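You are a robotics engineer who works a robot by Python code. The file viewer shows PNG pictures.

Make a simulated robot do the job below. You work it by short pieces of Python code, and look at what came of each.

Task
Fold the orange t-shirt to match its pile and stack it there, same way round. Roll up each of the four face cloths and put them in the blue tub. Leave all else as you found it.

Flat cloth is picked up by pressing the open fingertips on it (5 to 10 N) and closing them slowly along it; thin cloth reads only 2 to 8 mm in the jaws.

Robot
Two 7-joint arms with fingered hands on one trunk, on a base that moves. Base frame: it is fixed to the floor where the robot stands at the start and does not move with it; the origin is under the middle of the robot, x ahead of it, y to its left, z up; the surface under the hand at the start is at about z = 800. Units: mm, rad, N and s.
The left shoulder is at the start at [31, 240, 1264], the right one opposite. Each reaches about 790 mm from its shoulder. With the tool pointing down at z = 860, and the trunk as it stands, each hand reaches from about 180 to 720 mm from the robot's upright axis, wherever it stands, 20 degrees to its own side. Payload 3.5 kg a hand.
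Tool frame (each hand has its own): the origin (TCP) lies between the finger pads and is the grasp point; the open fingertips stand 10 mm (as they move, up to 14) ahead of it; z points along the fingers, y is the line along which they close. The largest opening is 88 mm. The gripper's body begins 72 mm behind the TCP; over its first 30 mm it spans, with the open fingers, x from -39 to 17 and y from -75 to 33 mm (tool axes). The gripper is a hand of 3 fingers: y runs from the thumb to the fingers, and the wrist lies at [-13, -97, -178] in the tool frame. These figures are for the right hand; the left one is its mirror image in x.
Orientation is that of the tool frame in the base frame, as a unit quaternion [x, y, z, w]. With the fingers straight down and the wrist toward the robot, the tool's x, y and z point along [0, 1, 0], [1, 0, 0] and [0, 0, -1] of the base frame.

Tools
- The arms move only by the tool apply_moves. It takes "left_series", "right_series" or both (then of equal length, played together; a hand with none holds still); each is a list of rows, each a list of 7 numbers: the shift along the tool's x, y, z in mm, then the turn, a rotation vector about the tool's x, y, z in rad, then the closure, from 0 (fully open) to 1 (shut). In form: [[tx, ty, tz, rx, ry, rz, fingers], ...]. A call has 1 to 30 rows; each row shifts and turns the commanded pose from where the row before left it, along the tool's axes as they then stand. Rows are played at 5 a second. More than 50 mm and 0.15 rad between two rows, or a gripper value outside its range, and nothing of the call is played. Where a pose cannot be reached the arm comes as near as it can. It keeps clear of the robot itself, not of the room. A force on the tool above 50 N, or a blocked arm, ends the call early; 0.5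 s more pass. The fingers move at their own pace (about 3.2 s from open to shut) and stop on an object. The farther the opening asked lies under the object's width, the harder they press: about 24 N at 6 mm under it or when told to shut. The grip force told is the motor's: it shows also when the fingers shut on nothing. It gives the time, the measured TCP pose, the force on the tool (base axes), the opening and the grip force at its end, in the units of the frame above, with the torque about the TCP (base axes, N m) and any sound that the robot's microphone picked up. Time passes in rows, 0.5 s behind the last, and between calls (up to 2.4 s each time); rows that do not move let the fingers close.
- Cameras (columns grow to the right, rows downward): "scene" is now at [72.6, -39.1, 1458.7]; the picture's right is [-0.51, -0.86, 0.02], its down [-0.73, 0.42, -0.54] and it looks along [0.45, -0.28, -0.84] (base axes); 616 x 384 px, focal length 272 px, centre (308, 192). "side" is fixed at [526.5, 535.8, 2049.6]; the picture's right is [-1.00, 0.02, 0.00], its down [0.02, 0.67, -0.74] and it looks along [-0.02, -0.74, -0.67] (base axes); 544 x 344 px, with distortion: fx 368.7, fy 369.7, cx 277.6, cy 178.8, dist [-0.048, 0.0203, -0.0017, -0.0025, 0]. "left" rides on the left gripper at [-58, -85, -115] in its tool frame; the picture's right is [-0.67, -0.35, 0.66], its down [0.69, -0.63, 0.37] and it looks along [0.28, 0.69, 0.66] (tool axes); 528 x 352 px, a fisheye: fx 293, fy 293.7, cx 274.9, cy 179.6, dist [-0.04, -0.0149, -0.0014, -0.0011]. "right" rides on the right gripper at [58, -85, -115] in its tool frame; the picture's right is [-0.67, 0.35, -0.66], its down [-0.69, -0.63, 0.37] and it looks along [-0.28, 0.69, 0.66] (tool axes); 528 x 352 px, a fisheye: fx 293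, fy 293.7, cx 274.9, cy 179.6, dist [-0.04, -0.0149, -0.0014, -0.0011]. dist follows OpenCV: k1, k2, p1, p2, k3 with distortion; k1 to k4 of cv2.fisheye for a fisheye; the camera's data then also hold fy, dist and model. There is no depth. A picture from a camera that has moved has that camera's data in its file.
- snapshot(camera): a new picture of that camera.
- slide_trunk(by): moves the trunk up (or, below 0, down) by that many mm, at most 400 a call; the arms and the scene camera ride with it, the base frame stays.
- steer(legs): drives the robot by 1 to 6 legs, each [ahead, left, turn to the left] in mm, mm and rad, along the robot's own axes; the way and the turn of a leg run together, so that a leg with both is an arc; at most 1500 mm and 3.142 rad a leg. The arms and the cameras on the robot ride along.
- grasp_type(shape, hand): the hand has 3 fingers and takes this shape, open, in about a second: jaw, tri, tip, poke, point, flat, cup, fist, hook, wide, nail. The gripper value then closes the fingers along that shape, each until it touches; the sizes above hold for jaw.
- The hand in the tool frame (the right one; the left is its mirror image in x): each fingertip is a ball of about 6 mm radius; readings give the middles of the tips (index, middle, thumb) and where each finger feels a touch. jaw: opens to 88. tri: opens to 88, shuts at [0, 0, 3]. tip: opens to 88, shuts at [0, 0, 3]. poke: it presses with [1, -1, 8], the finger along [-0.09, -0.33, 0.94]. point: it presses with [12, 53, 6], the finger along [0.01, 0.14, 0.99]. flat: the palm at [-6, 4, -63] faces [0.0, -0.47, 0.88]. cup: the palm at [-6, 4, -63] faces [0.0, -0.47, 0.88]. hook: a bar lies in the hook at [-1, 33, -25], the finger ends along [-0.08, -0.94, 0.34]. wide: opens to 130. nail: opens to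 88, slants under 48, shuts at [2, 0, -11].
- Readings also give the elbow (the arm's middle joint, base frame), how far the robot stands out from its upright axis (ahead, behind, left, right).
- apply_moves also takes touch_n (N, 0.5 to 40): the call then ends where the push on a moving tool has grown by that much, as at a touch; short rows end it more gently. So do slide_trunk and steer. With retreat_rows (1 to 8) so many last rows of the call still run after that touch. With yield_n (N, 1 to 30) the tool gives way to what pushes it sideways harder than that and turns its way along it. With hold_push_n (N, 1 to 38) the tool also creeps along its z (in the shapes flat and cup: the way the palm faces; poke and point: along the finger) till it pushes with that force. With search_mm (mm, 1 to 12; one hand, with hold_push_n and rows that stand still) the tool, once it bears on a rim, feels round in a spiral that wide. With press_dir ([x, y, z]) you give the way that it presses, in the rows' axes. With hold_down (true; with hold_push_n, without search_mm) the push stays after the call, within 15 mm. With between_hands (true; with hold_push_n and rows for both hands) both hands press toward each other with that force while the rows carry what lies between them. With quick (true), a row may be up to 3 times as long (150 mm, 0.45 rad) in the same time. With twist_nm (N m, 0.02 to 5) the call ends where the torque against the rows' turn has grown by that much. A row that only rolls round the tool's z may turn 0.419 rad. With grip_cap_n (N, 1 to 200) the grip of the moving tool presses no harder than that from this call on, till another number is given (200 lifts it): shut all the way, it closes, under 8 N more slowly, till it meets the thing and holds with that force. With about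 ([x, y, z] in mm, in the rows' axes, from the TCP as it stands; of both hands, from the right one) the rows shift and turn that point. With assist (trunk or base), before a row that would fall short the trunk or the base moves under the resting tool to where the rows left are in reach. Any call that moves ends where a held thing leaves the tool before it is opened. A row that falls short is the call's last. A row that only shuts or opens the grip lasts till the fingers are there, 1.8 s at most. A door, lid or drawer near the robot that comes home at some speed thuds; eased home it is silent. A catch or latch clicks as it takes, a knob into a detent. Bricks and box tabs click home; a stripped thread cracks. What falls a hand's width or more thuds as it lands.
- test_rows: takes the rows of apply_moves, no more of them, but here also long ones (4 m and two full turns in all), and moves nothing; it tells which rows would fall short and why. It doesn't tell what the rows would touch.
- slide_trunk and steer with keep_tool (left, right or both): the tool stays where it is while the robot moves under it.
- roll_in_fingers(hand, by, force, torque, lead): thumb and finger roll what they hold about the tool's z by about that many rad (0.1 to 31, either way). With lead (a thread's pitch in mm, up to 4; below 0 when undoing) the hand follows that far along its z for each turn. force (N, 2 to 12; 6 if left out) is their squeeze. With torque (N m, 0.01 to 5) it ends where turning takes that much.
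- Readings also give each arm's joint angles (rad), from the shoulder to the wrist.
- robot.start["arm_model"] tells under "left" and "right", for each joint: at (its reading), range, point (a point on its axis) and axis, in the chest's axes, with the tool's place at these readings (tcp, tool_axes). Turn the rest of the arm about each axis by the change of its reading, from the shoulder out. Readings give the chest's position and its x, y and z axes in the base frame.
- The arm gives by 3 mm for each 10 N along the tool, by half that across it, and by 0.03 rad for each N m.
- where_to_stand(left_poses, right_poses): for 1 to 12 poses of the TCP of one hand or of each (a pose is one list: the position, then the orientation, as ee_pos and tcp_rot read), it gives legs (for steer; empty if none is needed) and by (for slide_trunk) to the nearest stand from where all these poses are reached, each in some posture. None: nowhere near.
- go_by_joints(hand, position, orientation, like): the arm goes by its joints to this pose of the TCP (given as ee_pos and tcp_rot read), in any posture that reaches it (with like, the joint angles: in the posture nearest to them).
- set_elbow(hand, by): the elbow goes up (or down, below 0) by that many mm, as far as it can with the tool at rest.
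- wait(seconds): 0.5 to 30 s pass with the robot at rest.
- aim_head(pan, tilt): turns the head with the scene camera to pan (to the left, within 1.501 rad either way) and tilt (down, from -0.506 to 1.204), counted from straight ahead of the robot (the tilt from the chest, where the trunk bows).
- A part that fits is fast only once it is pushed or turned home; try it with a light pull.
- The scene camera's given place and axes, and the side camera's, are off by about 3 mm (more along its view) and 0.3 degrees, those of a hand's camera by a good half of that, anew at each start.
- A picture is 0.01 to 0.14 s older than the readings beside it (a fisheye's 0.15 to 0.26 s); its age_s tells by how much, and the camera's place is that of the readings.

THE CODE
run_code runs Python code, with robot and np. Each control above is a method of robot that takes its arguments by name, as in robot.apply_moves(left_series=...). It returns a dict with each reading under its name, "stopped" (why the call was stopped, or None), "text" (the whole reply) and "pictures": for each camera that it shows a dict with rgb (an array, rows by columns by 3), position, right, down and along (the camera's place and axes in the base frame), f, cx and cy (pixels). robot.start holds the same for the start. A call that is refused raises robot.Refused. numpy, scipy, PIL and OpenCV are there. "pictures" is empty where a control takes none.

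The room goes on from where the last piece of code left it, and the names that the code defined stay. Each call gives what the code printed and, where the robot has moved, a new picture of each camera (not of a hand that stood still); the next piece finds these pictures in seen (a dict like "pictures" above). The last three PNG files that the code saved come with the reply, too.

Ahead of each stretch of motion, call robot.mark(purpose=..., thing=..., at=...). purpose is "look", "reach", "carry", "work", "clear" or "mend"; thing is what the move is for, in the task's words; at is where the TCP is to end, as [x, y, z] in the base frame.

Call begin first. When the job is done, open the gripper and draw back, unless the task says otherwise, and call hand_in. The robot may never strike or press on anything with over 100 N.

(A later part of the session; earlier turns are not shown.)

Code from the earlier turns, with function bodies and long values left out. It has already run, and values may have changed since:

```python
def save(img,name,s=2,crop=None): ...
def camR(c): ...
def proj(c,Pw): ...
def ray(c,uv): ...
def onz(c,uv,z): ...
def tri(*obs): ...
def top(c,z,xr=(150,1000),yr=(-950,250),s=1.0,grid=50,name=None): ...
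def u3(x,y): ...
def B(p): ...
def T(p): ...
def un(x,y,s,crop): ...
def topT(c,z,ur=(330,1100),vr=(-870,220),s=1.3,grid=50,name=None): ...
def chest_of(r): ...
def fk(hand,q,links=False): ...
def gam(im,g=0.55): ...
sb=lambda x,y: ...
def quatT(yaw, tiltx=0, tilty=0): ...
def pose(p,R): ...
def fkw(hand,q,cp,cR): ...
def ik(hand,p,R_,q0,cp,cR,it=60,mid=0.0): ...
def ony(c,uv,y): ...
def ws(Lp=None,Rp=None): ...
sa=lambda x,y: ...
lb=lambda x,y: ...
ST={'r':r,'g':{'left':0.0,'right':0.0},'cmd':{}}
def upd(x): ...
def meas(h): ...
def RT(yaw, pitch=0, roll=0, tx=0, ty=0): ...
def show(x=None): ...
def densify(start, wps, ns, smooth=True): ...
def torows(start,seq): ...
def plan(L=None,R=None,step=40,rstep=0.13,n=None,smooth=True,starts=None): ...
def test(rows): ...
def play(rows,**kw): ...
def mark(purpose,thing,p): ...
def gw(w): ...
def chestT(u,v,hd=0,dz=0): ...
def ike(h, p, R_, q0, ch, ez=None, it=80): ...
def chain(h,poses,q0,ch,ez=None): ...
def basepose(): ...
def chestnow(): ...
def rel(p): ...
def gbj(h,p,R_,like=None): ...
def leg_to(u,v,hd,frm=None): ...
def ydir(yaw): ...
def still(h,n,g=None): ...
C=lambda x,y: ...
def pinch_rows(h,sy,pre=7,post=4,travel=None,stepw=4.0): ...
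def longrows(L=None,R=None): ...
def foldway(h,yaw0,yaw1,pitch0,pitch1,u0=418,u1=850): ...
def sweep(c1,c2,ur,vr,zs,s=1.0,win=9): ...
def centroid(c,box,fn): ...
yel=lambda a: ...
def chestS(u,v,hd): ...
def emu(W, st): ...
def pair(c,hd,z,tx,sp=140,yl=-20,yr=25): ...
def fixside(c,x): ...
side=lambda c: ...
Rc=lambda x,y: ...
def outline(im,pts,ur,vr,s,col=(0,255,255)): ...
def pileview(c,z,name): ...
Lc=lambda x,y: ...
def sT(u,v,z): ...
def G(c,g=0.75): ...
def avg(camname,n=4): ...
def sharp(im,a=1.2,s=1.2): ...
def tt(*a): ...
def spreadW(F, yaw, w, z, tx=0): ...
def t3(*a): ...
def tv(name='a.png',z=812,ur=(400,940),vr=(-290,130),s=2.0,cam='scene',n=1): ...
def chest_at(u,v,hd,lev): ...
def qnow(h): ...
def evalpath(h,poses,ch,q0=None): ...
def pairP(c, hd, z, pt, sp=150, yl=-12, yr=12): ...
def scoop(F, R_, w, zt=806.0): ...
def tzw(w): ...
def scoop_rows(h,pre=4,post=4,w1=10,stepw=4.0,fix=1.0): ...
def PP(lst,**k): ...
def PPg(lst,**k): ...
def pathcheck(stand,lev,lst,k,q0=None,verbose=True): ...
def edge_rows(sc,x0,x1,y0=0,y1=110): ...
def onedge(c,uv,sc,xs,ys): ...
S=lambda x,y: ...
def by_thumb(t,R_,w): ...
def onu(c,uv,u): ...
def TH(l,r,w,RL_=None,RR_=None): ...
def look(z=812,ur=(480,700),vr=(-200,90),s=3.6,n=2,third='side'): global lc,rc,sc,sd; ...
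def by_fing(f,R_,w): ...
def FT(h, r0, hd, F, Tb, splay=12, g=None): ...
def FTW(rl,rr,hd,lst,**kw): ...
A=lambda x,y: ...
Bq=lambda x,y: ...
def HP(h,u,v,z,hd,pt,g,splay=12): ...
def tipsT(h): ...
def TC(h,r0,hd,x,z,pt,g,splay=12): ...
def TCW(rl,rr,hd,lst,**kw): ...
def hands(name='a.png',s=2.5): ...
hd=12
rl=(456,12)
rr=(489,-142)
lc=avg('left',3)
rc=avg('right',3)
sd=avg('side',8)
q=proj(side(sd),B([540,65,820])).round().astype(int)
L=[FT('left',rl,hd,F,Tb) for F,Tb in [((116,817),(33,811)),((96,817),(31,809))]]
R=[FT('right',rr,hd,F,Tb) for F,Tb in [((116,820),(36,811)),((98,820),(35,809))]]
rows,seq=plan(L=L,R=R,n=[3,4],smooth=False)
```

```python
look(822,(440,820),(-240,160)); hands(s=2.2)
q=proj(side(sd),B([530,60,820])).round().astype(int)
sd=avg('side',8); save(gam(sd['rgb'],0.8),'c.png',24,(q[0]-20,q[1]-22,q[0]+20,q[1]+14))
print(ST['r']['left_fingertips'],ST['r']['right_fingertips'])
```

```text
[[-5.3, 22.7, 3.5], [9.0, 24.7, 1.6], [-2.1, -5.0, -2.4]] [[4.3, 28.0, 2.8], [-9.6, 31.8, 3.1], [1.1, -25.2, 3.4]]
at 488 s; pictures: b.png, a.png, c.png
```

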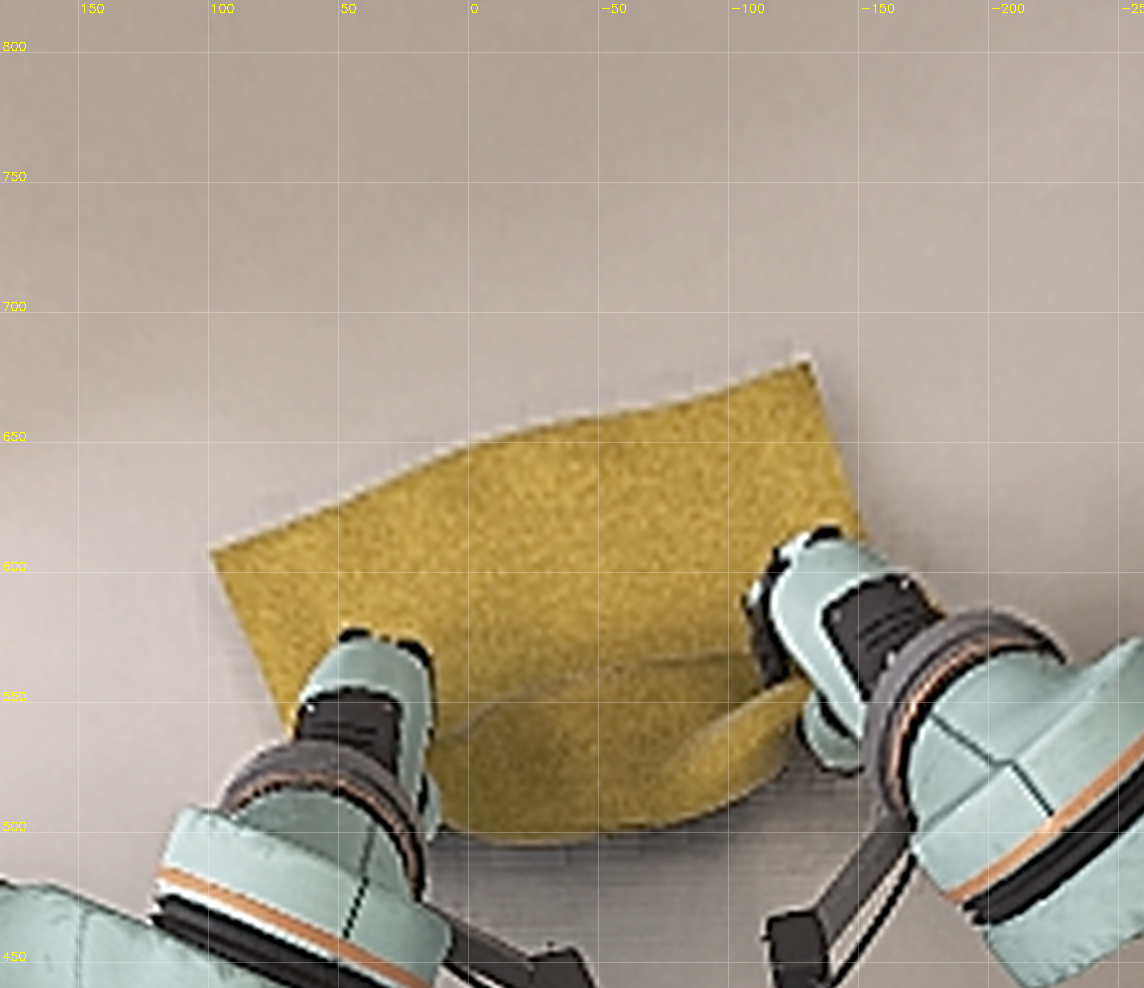

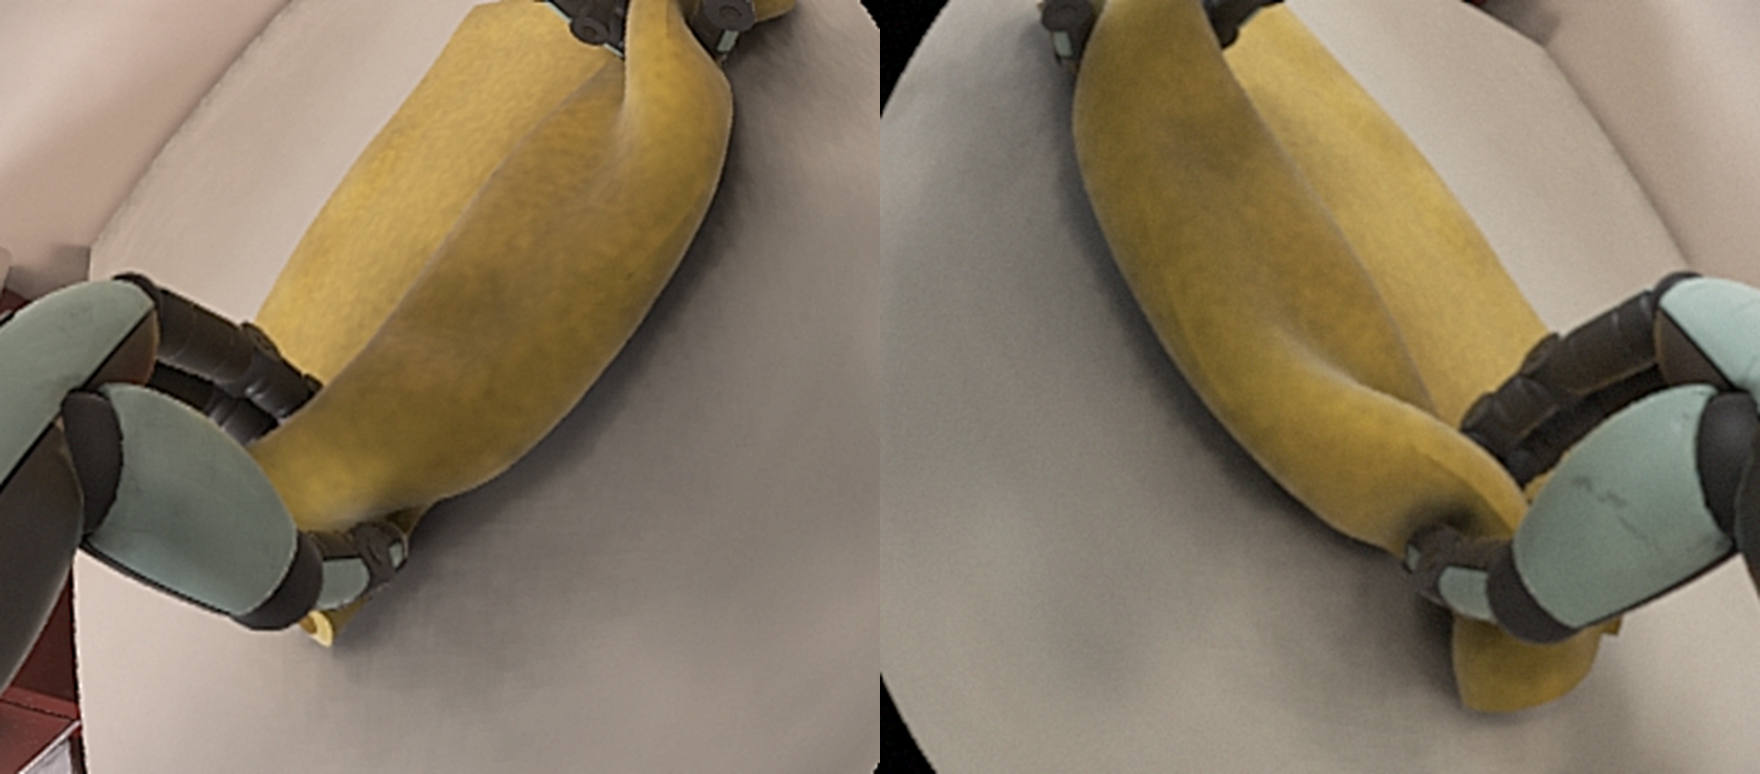

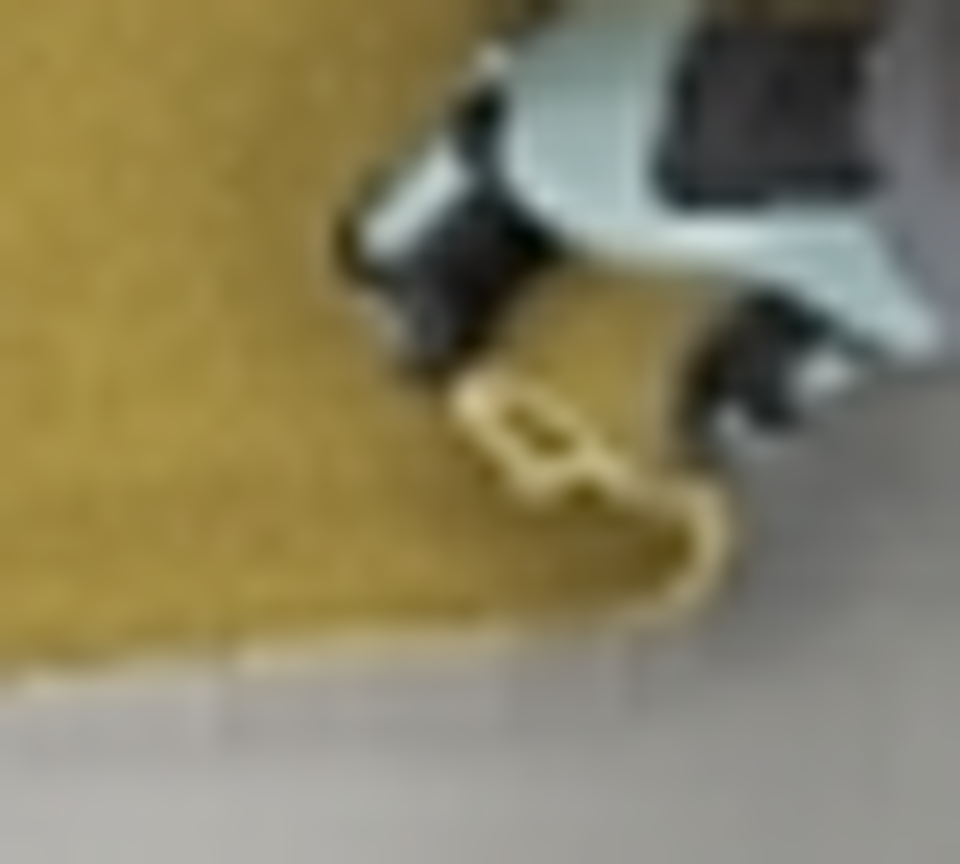

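```python
for j in robot.start['arm_model']['left']['joints'] if 'joints' in robot.start['arm_model']['left'] else []: print(j['range'])
print(list(robot.start['arm_model']['left'].keys()) if isinstance(robot.start['arm_model']['left'],dict) else robot.start['arm_model']['left'])
for pt in (-60,-75,-90):
    L2,R2=TCW(rl,rr,hd,[(70,850,-10,None),(100,855,-45,None),(115,842,pt,None)])
    L2=[(a,b,ST['g']['left']) for a,b,c in L2]; R2=[(a,b,ST['g']['right']) for a,b,c in R2]
    rows,seq=plan(L=L2,R=R2); print(pt); test(rows)
```

```text
['at', 'range', 'point', 'axis', 'slides', 'tcp', 'tool_axes']
-60
11 rows; ['every row is in reach']
-75
13 rows; ['right hand would fall short: row 13 (row 13: the arm is stretched; short by 3.0 mm and 0.07 rad; the last pose is in reach with the trunk moved by -50.0 mm; with assist the robot looks for a place from which the rows are in reach)']
-90
15 rows; ['right hand would fall short: row 13, 14, 15 (row 13: the arm is stretched; short by 3.0 mm and 0.087 rad; the last pose is in reach with the trunk moved by -150.0 mm; with assist the robot looks for a place from which the rows are in reach)']
at 488 s; pictures: scene, side
```

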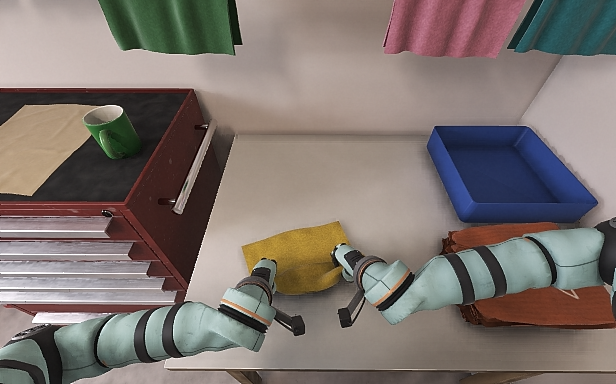

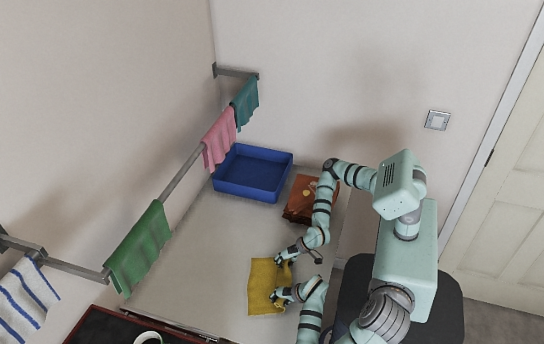

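```python
L2,R2=TCW(rl,rr,hd,[(66,838,0,1),(72,852,-30,1),(78,852,-58,1),(82,846,-76,1)])
rows,seq=plan(L=L2,R=R2)
if test(rows):
    mark('work','yellow face cloth',L2[-1][0]); x=play(rows,grip_cap_n=9); show(); look(826,(440,820),(-240,160)); hands(s=2.2)
```

```text
14 rows; ['every row is in reach']
t 492.1 stopped: None
left p [536.8  29.9 846.1] y [ 0.28 -0.16 -0.95] z [-0.95 -0.2  -0.24] F [-0.2 -1.6  1.4] w 0.0 f 8.8 elb [ 442.  263. 1007.] q [0.967, 0.501, -0.836, 1.222, 2.426, -2.3, 1.723]
right p [ 570.1 -124.3  845.7] y [ 0.19  0.25 -0.95] z [-0.95 -0.2  -0.25] F [-4.4  0.3 -1.7] w 0.0 f 8.9 elb [ 499. -272. 1094.] q [1.433, 0.281, -1.609, 0.691, 2.817, -2.129, 1.037]
base [141. -58.] 0.0 chest [ 152.  -58. 1169.] [0.9397, -0.3201, -0.1206] [-245.0, 209.0] [630.0, 260.0, 400.0, 300.0]
  > left joints allow a turn about the tool's z of: [1.396, -0.698]
  > right joints allow a turn about the tool's z of: [0.698, -0.524]
at 492 s; pictures: scene, right, left, side, b.png, c.png, a.png
```

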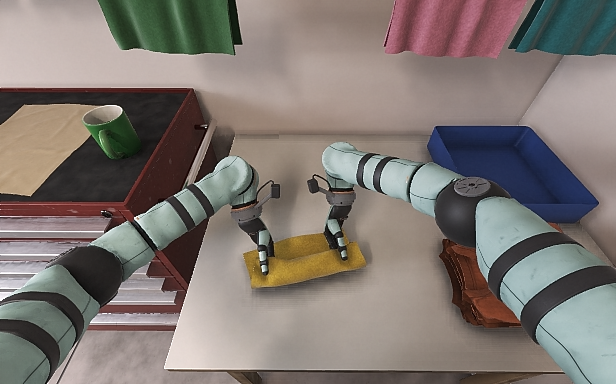

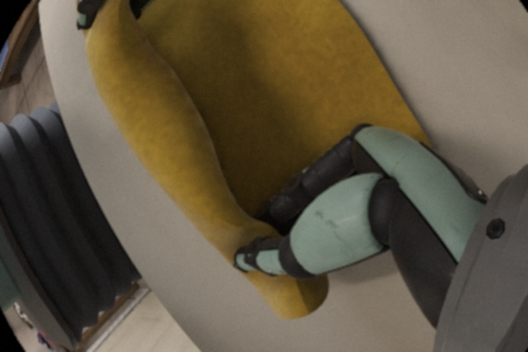

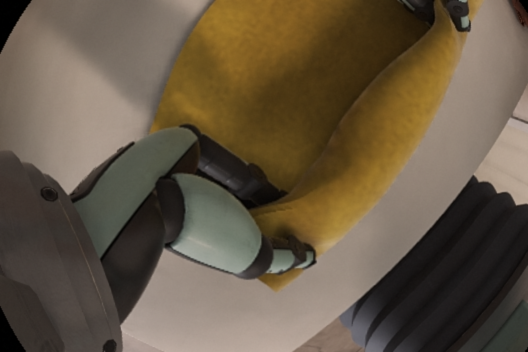

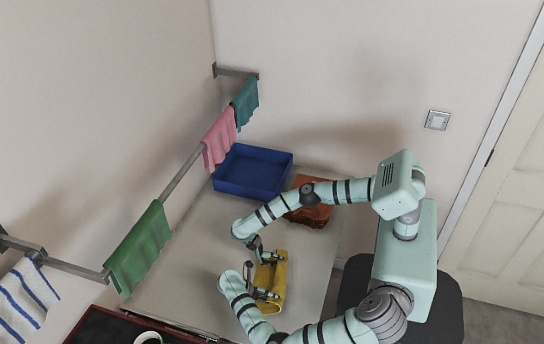

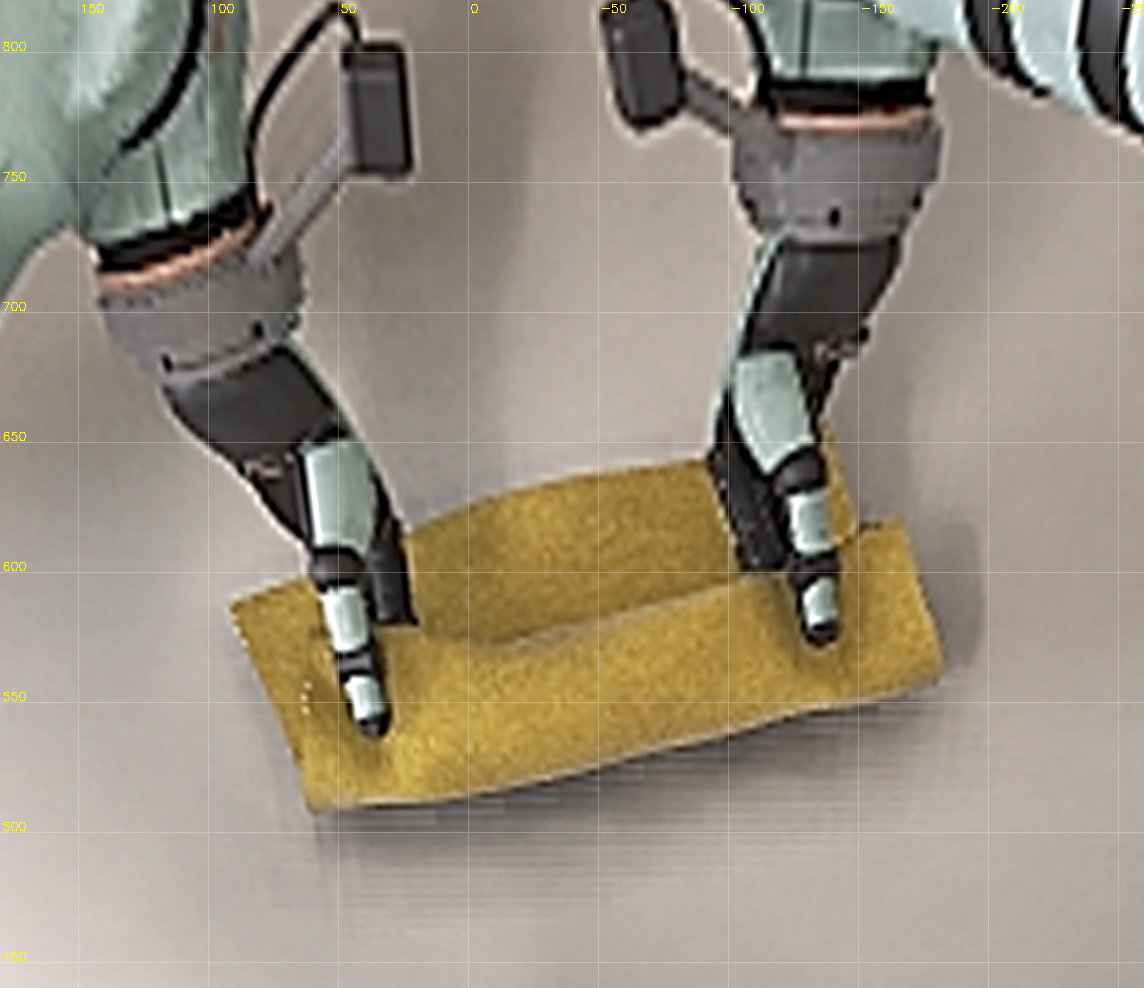

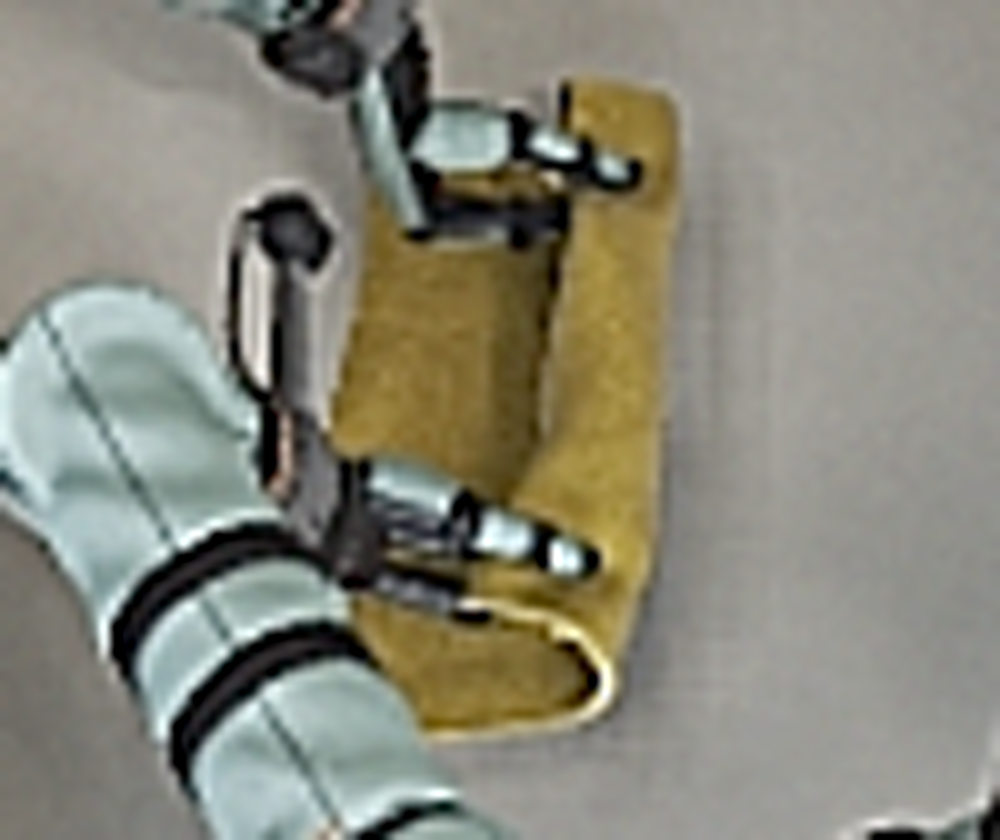

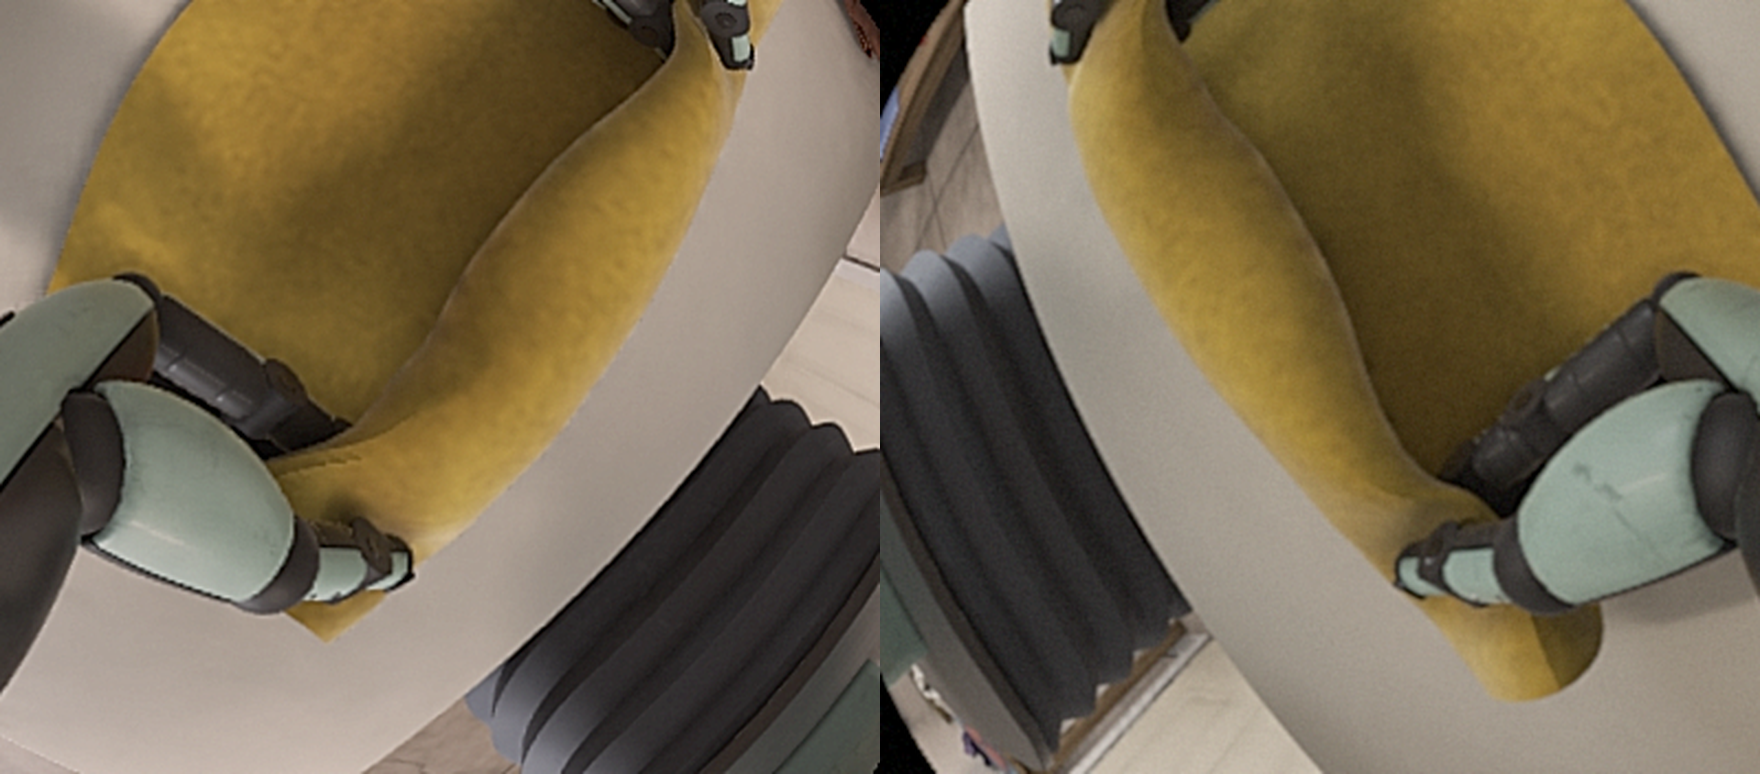

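```python
L2,R2=TCW(rl,rr,hd,[(66,843,-70,1),(53,830,-57,1),(49,822,-48,1)])
L3,R3=FTW(rl,rr,hd,[((66,815),(43,822)),((84,815),(43,820.5)),((102,816),(43,820.5)),((104,848),(41,846))])
rows,seq=plan(L=L2+L3,R=R2+R3,n=[2,2,2,4,3,3,2],smooth=False)
if test(rows):
    mark('work','yellow face cloth',L3[-1][0]); x=play(rows); show(); look(826,(420,820),(-240,160)); hands(s=2.2)
```

```text
19 rows; ['every row is in reach']
t 496.9 stopped: None
left p [526.5  26.6 850. ] y [ 1.   -0.    0.03] z [ 0.03  0.01 -1.  ] F [ 0.5 -1.  -0.8] w 52.5 f 0.1 elb [357. 305. 942.] q [0.616, 0.564, -0.941, 2.265, 0.892, -2.206, 1.979]
right p [ 558.  -127.4  850.2] y [0.91 0.41 0.03] z [ 0.03  0.01 -1.  ] F [-2.1 -0.1  0.2] w 51.0 f 0.1 elb [ 441. -461. 1078.] q [1.108, 0.874, -1.374, 2.192, 0.855, -1.433, 1.726]
base [141. -58.] 0.0 chest [ 150.  -59. 1169.] [0.9399, -0.3201, -0.1191] [-245.0, 209.0] [480.0, 260.0, 430.0, 470.0]
  > left joints allow a turn about the tool's z of: [5.76, -0.698]
  > right joints allow a turn about the tool's z of: [0.873, -0.873]
at 497 s; pictures: scene, right, left, side, b.png, c.png, a.png
```

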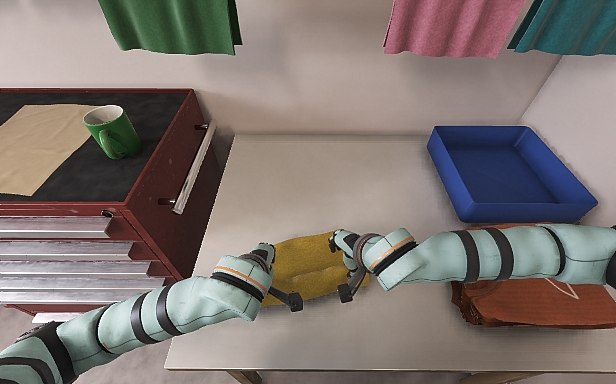

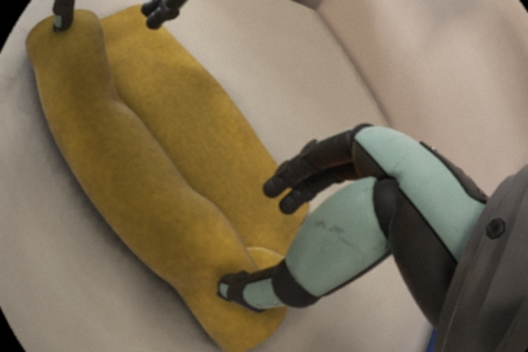

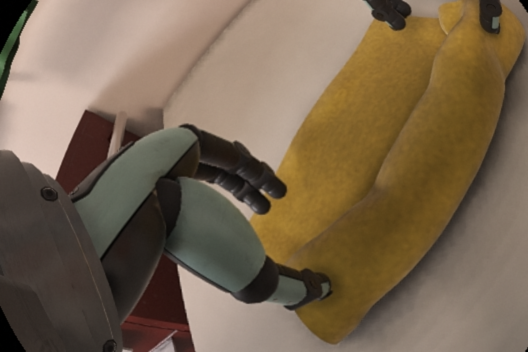

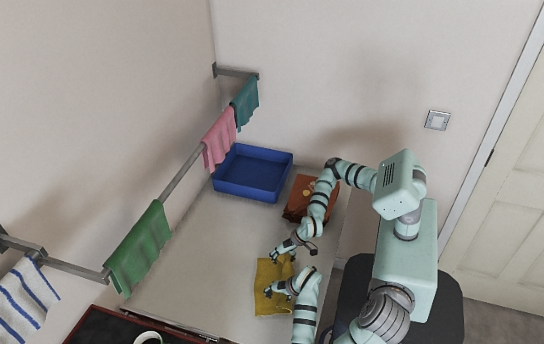

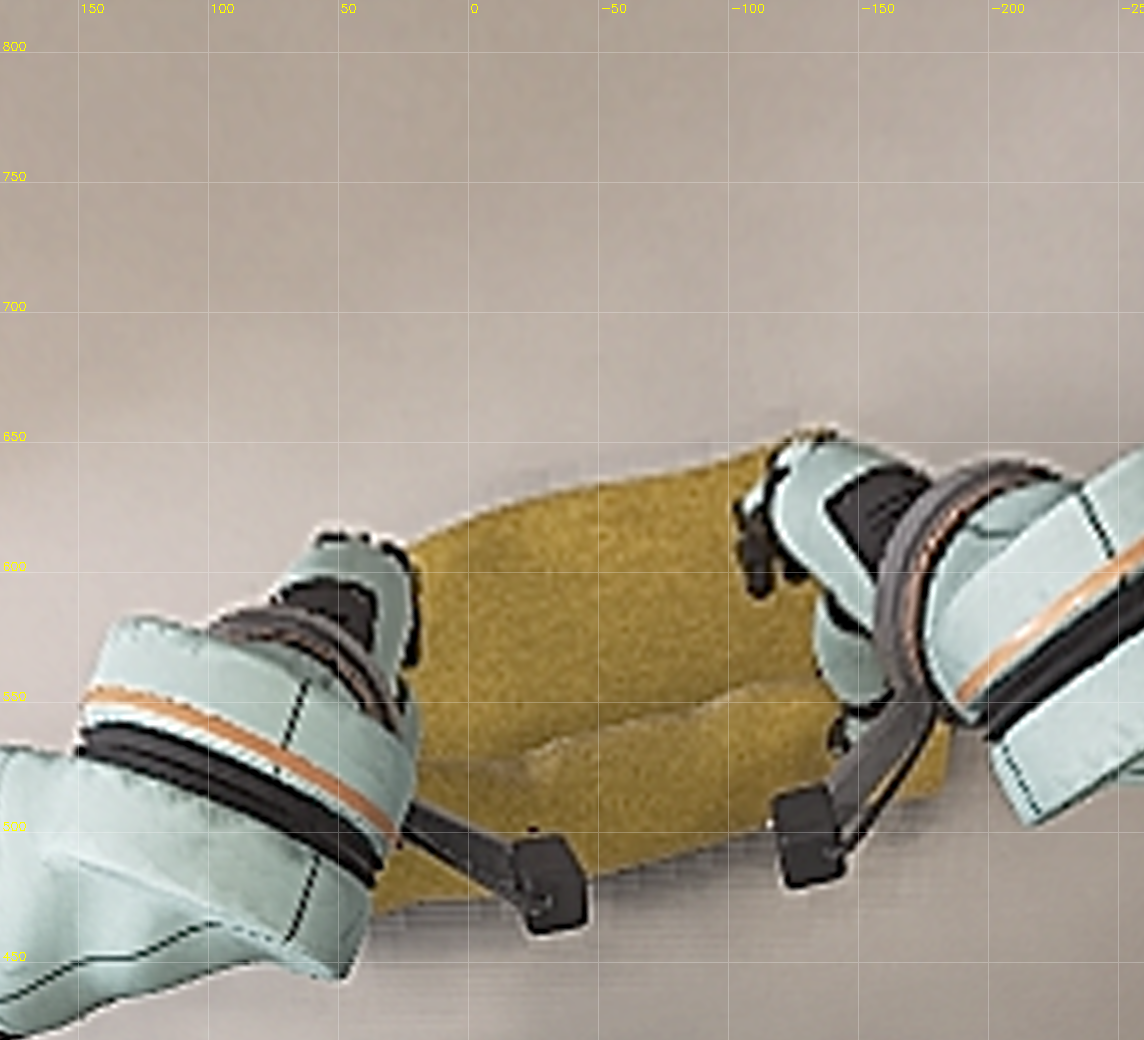

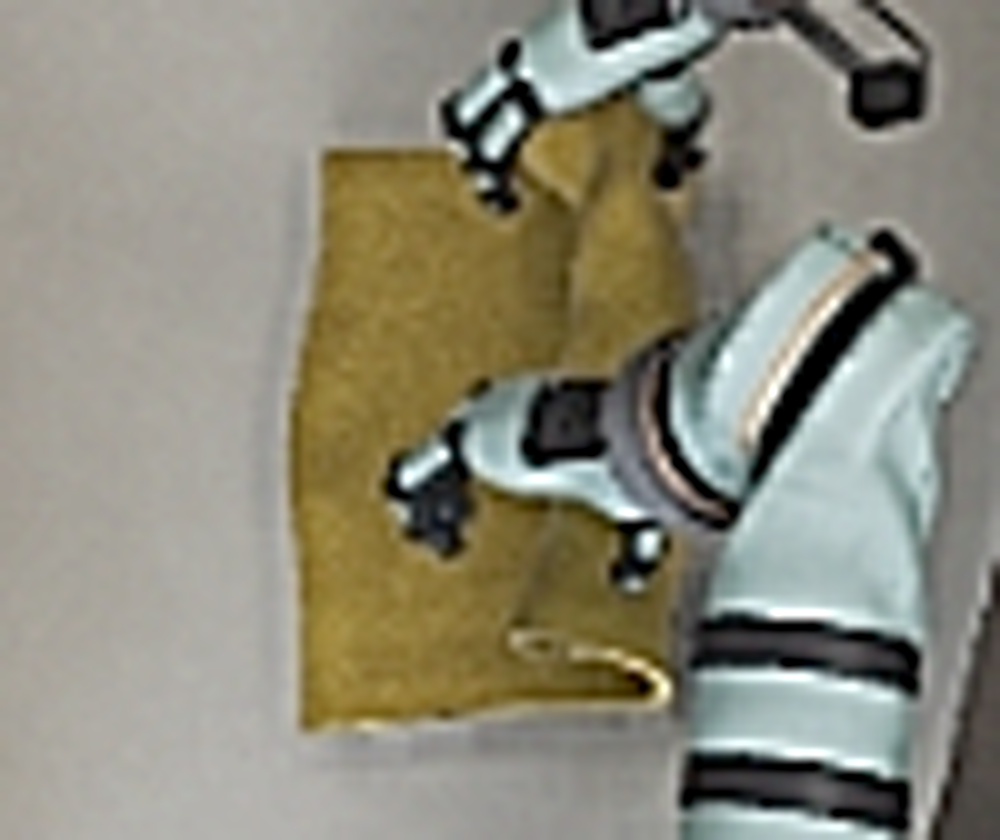

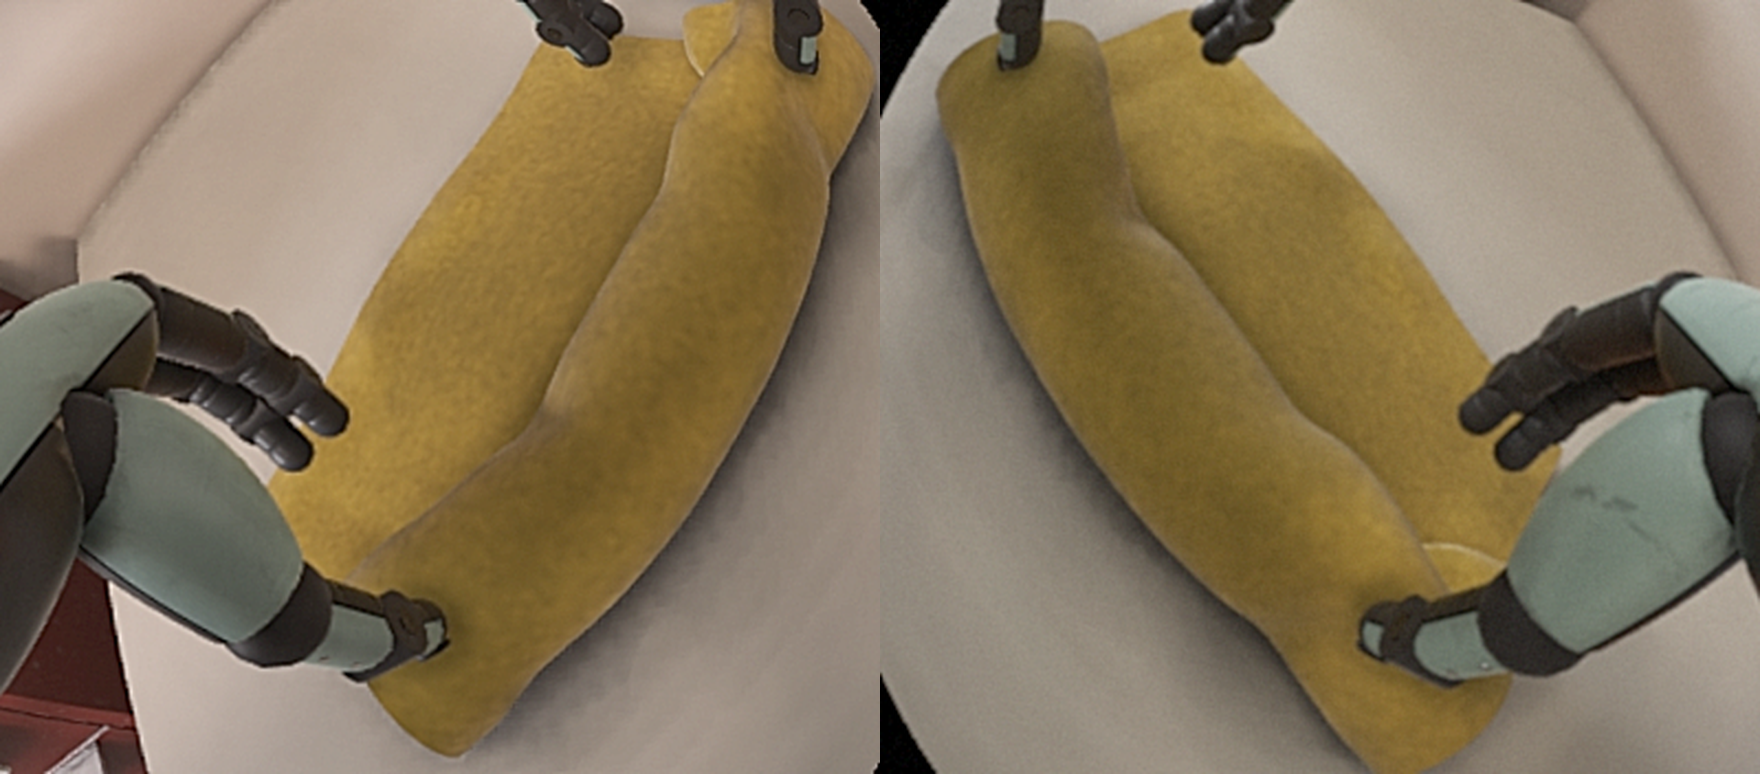

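```python
look(806,(460,700),(-200,130),s=4.4)
d=dict(side(sd)); d['rgb']=gam(sharp(sd['rgb'],.6),0.8); _=topT(d,806,(460,700),(-200,130),3.0,name='c.png')
```

```text
at 497 s; pictures: a.png, b.png, c.png
```

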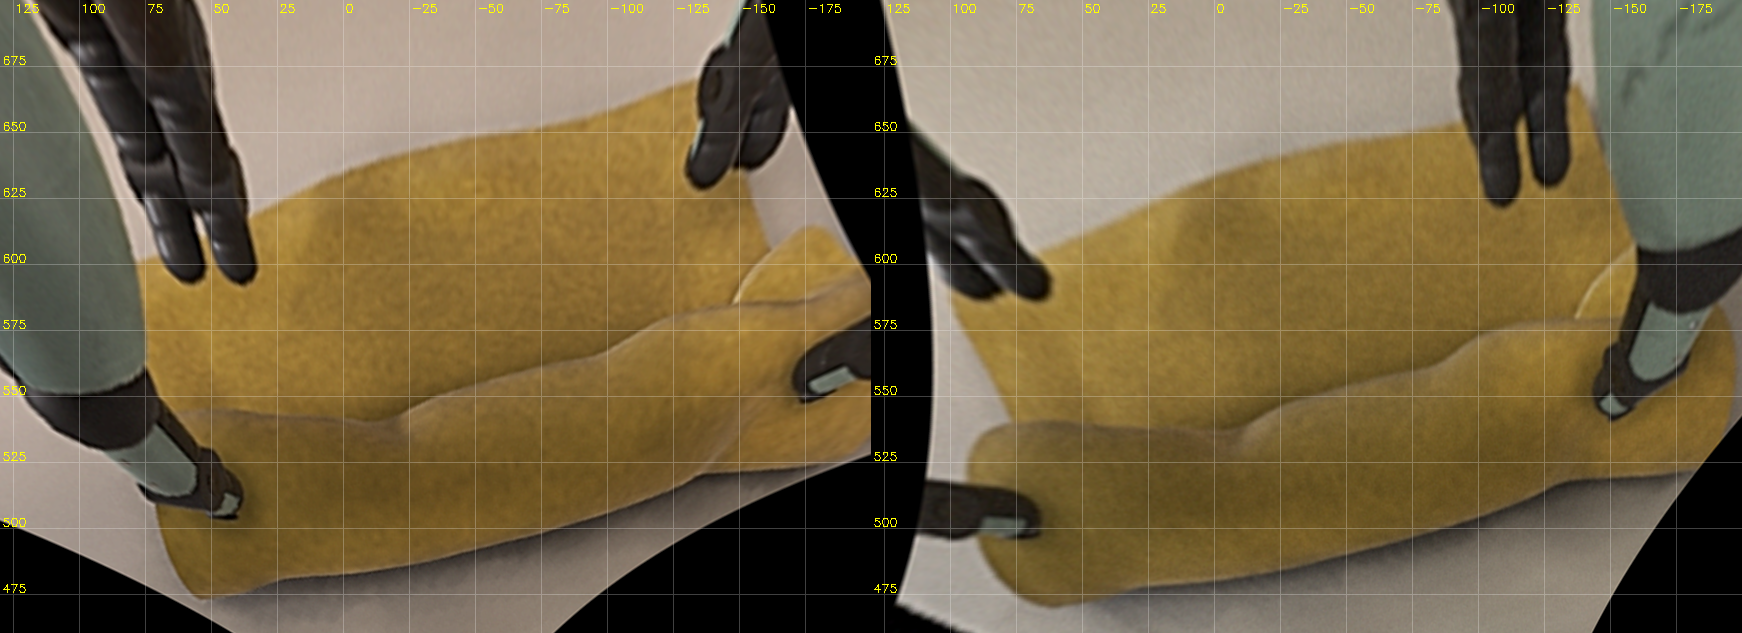

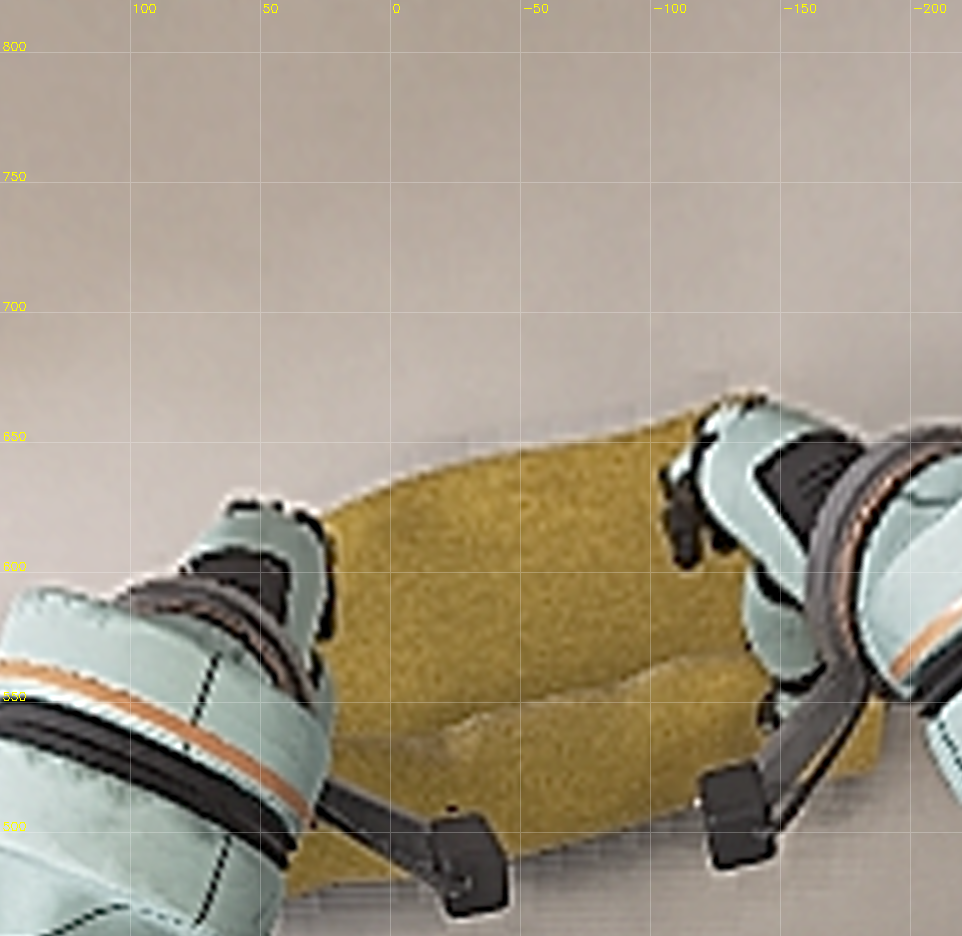

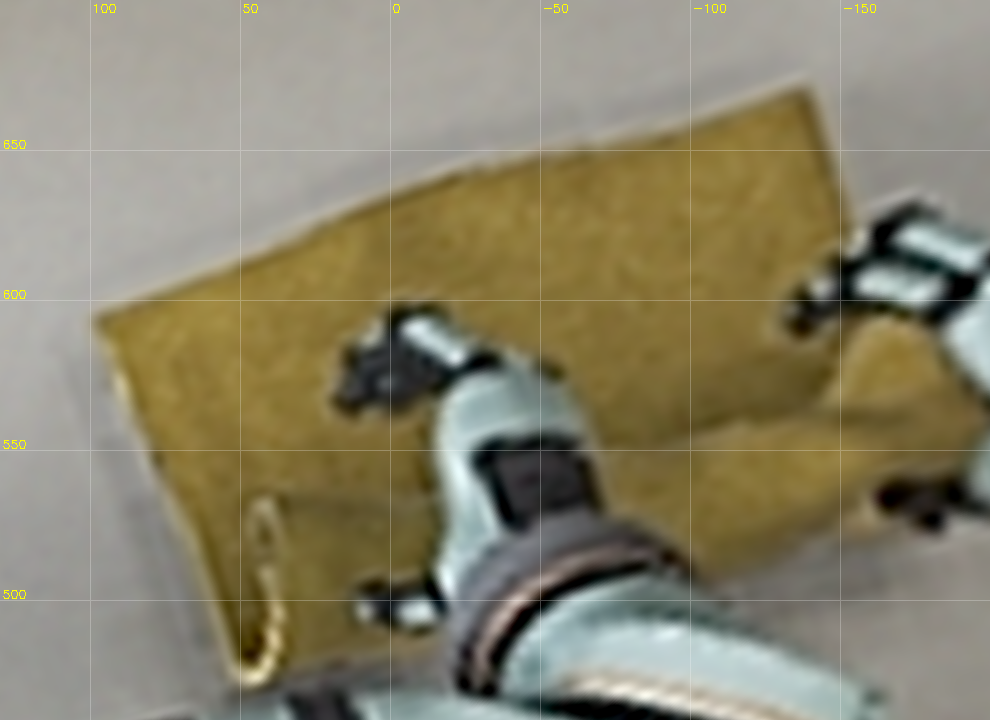

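```python
hd=17; el=(611,51); er=(655,-89)
L=[FT('left',el,hd,F,Tb) for F,Tb in [((-12,846),(-62,846)),((-9,815),(-59,811.5))]]
R=[FT('right',er,hd,F,Tb) for F,Tb in [((-12,846),(-62,846)),((-9,812.5),(-59,811.3))]]
for a,b in zip(L,R): print(a[0].round(1),round(88*(1-a[2]),1),'|',b[0].round(1),b[1][:,2].round(2))
rows,seq=plan(L=L,R=R,n=[3,4])
if test(rows):
    mark('mend','yellow face cloth',L[-1][0]); x=play(rows); show()
    rows={h:pinch_rows(h,0,pre=4,post=3,stepw=4.0) for h in ('left','right')}
    x=play(rows,hold_push_n=6,grip_cap_n=12); show(); look(812,(460,700),(-200,130)); hands(s=2.2)
```

```text
[575.6  40.2 849.3] 39.1 | [619.6 -99.8 849.3] [ 0.  0. -1.]
[578.3  41.  816.5] 39.2 | [622.4 -99.  815.2] [ 0.02  0.01 -1.  ]
7 rows; ['every row is in reach']
t 498.8 stopped: None
left p [578.4  41.  816.8] y [0.99 0.09 0.07] z [ 0.07  0.02 -1.  ] F [-0.6 -0.3  1.8] w 38.9 f 0.0 elb [367. 309. 951.] q [0.656, 0.592, -0.967, 2.068, 0.726, -1.963, 1.927]
right p [622.8 -99.2 814.8] y [0.87 0.49 0.02] z [ 0.02  0.01 -1.  ] F [-0.8 -0.5  1.9] w 39.1 f 0.0 elb [ 460. -425. 1069.] q [1.154, 0.742, -1.393, 1.845, 0.852, -1.141, 1.435]
base [141. -58.] 0.0 chest [ 151.  -58. 1168.] [0.9397, -0.3201, -0.1201] [-245.0, 209.0] [540.0, 260.0, 440.0, 430.0]
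  > left joints allow a turn about the tool's z of: [5.585, -1.047]
  > right joints allow a turn about the tool's z of: [1.745, -0.524]
t 504.9 stopped: None
left p [577.8  40.6 812.9] y [0.99 0.09 0.07] z [ 0.07  0.02 -1.  ] F [0.5 0.1 5.1] w 0.0 f 11.6 elb [366. 309. 950.] q [0.653, 0.59, -0.974, 2.056, 0.71, -1.944, 1.92]
right p [622.5 -98.6 811.7] y [0.87 0.49 0.02] z [ 0.02  0.01 -1.  ] F [-3.1  0.3  6.2] w 11.0 f 11.5 elb [ 460. -423. 1066.] q [1.147, 0.733, -1.393, 1.833, 0.843, -1.133, 1.429]
base [141. -58.] 0.0 chest [ 149.  -58. 1169.] [0.9399, -0.3201, -0.1186] [-245.0, 209.0] [530.0, 260.0, 430.0, 430.0]
  > left_mean force: [-0.12, -1.69, 4.98]
  > right_mean force: [-1.33, 0.44, 5.22]
  > left joints allow a turn about the tool's z of: [5.585, -1.047]
  > right joints allow a turn about the tool's z of: [1.745, -0.524]
at 505 s; pictures: scene, right, left, side, b.png, c.png, a.png
```

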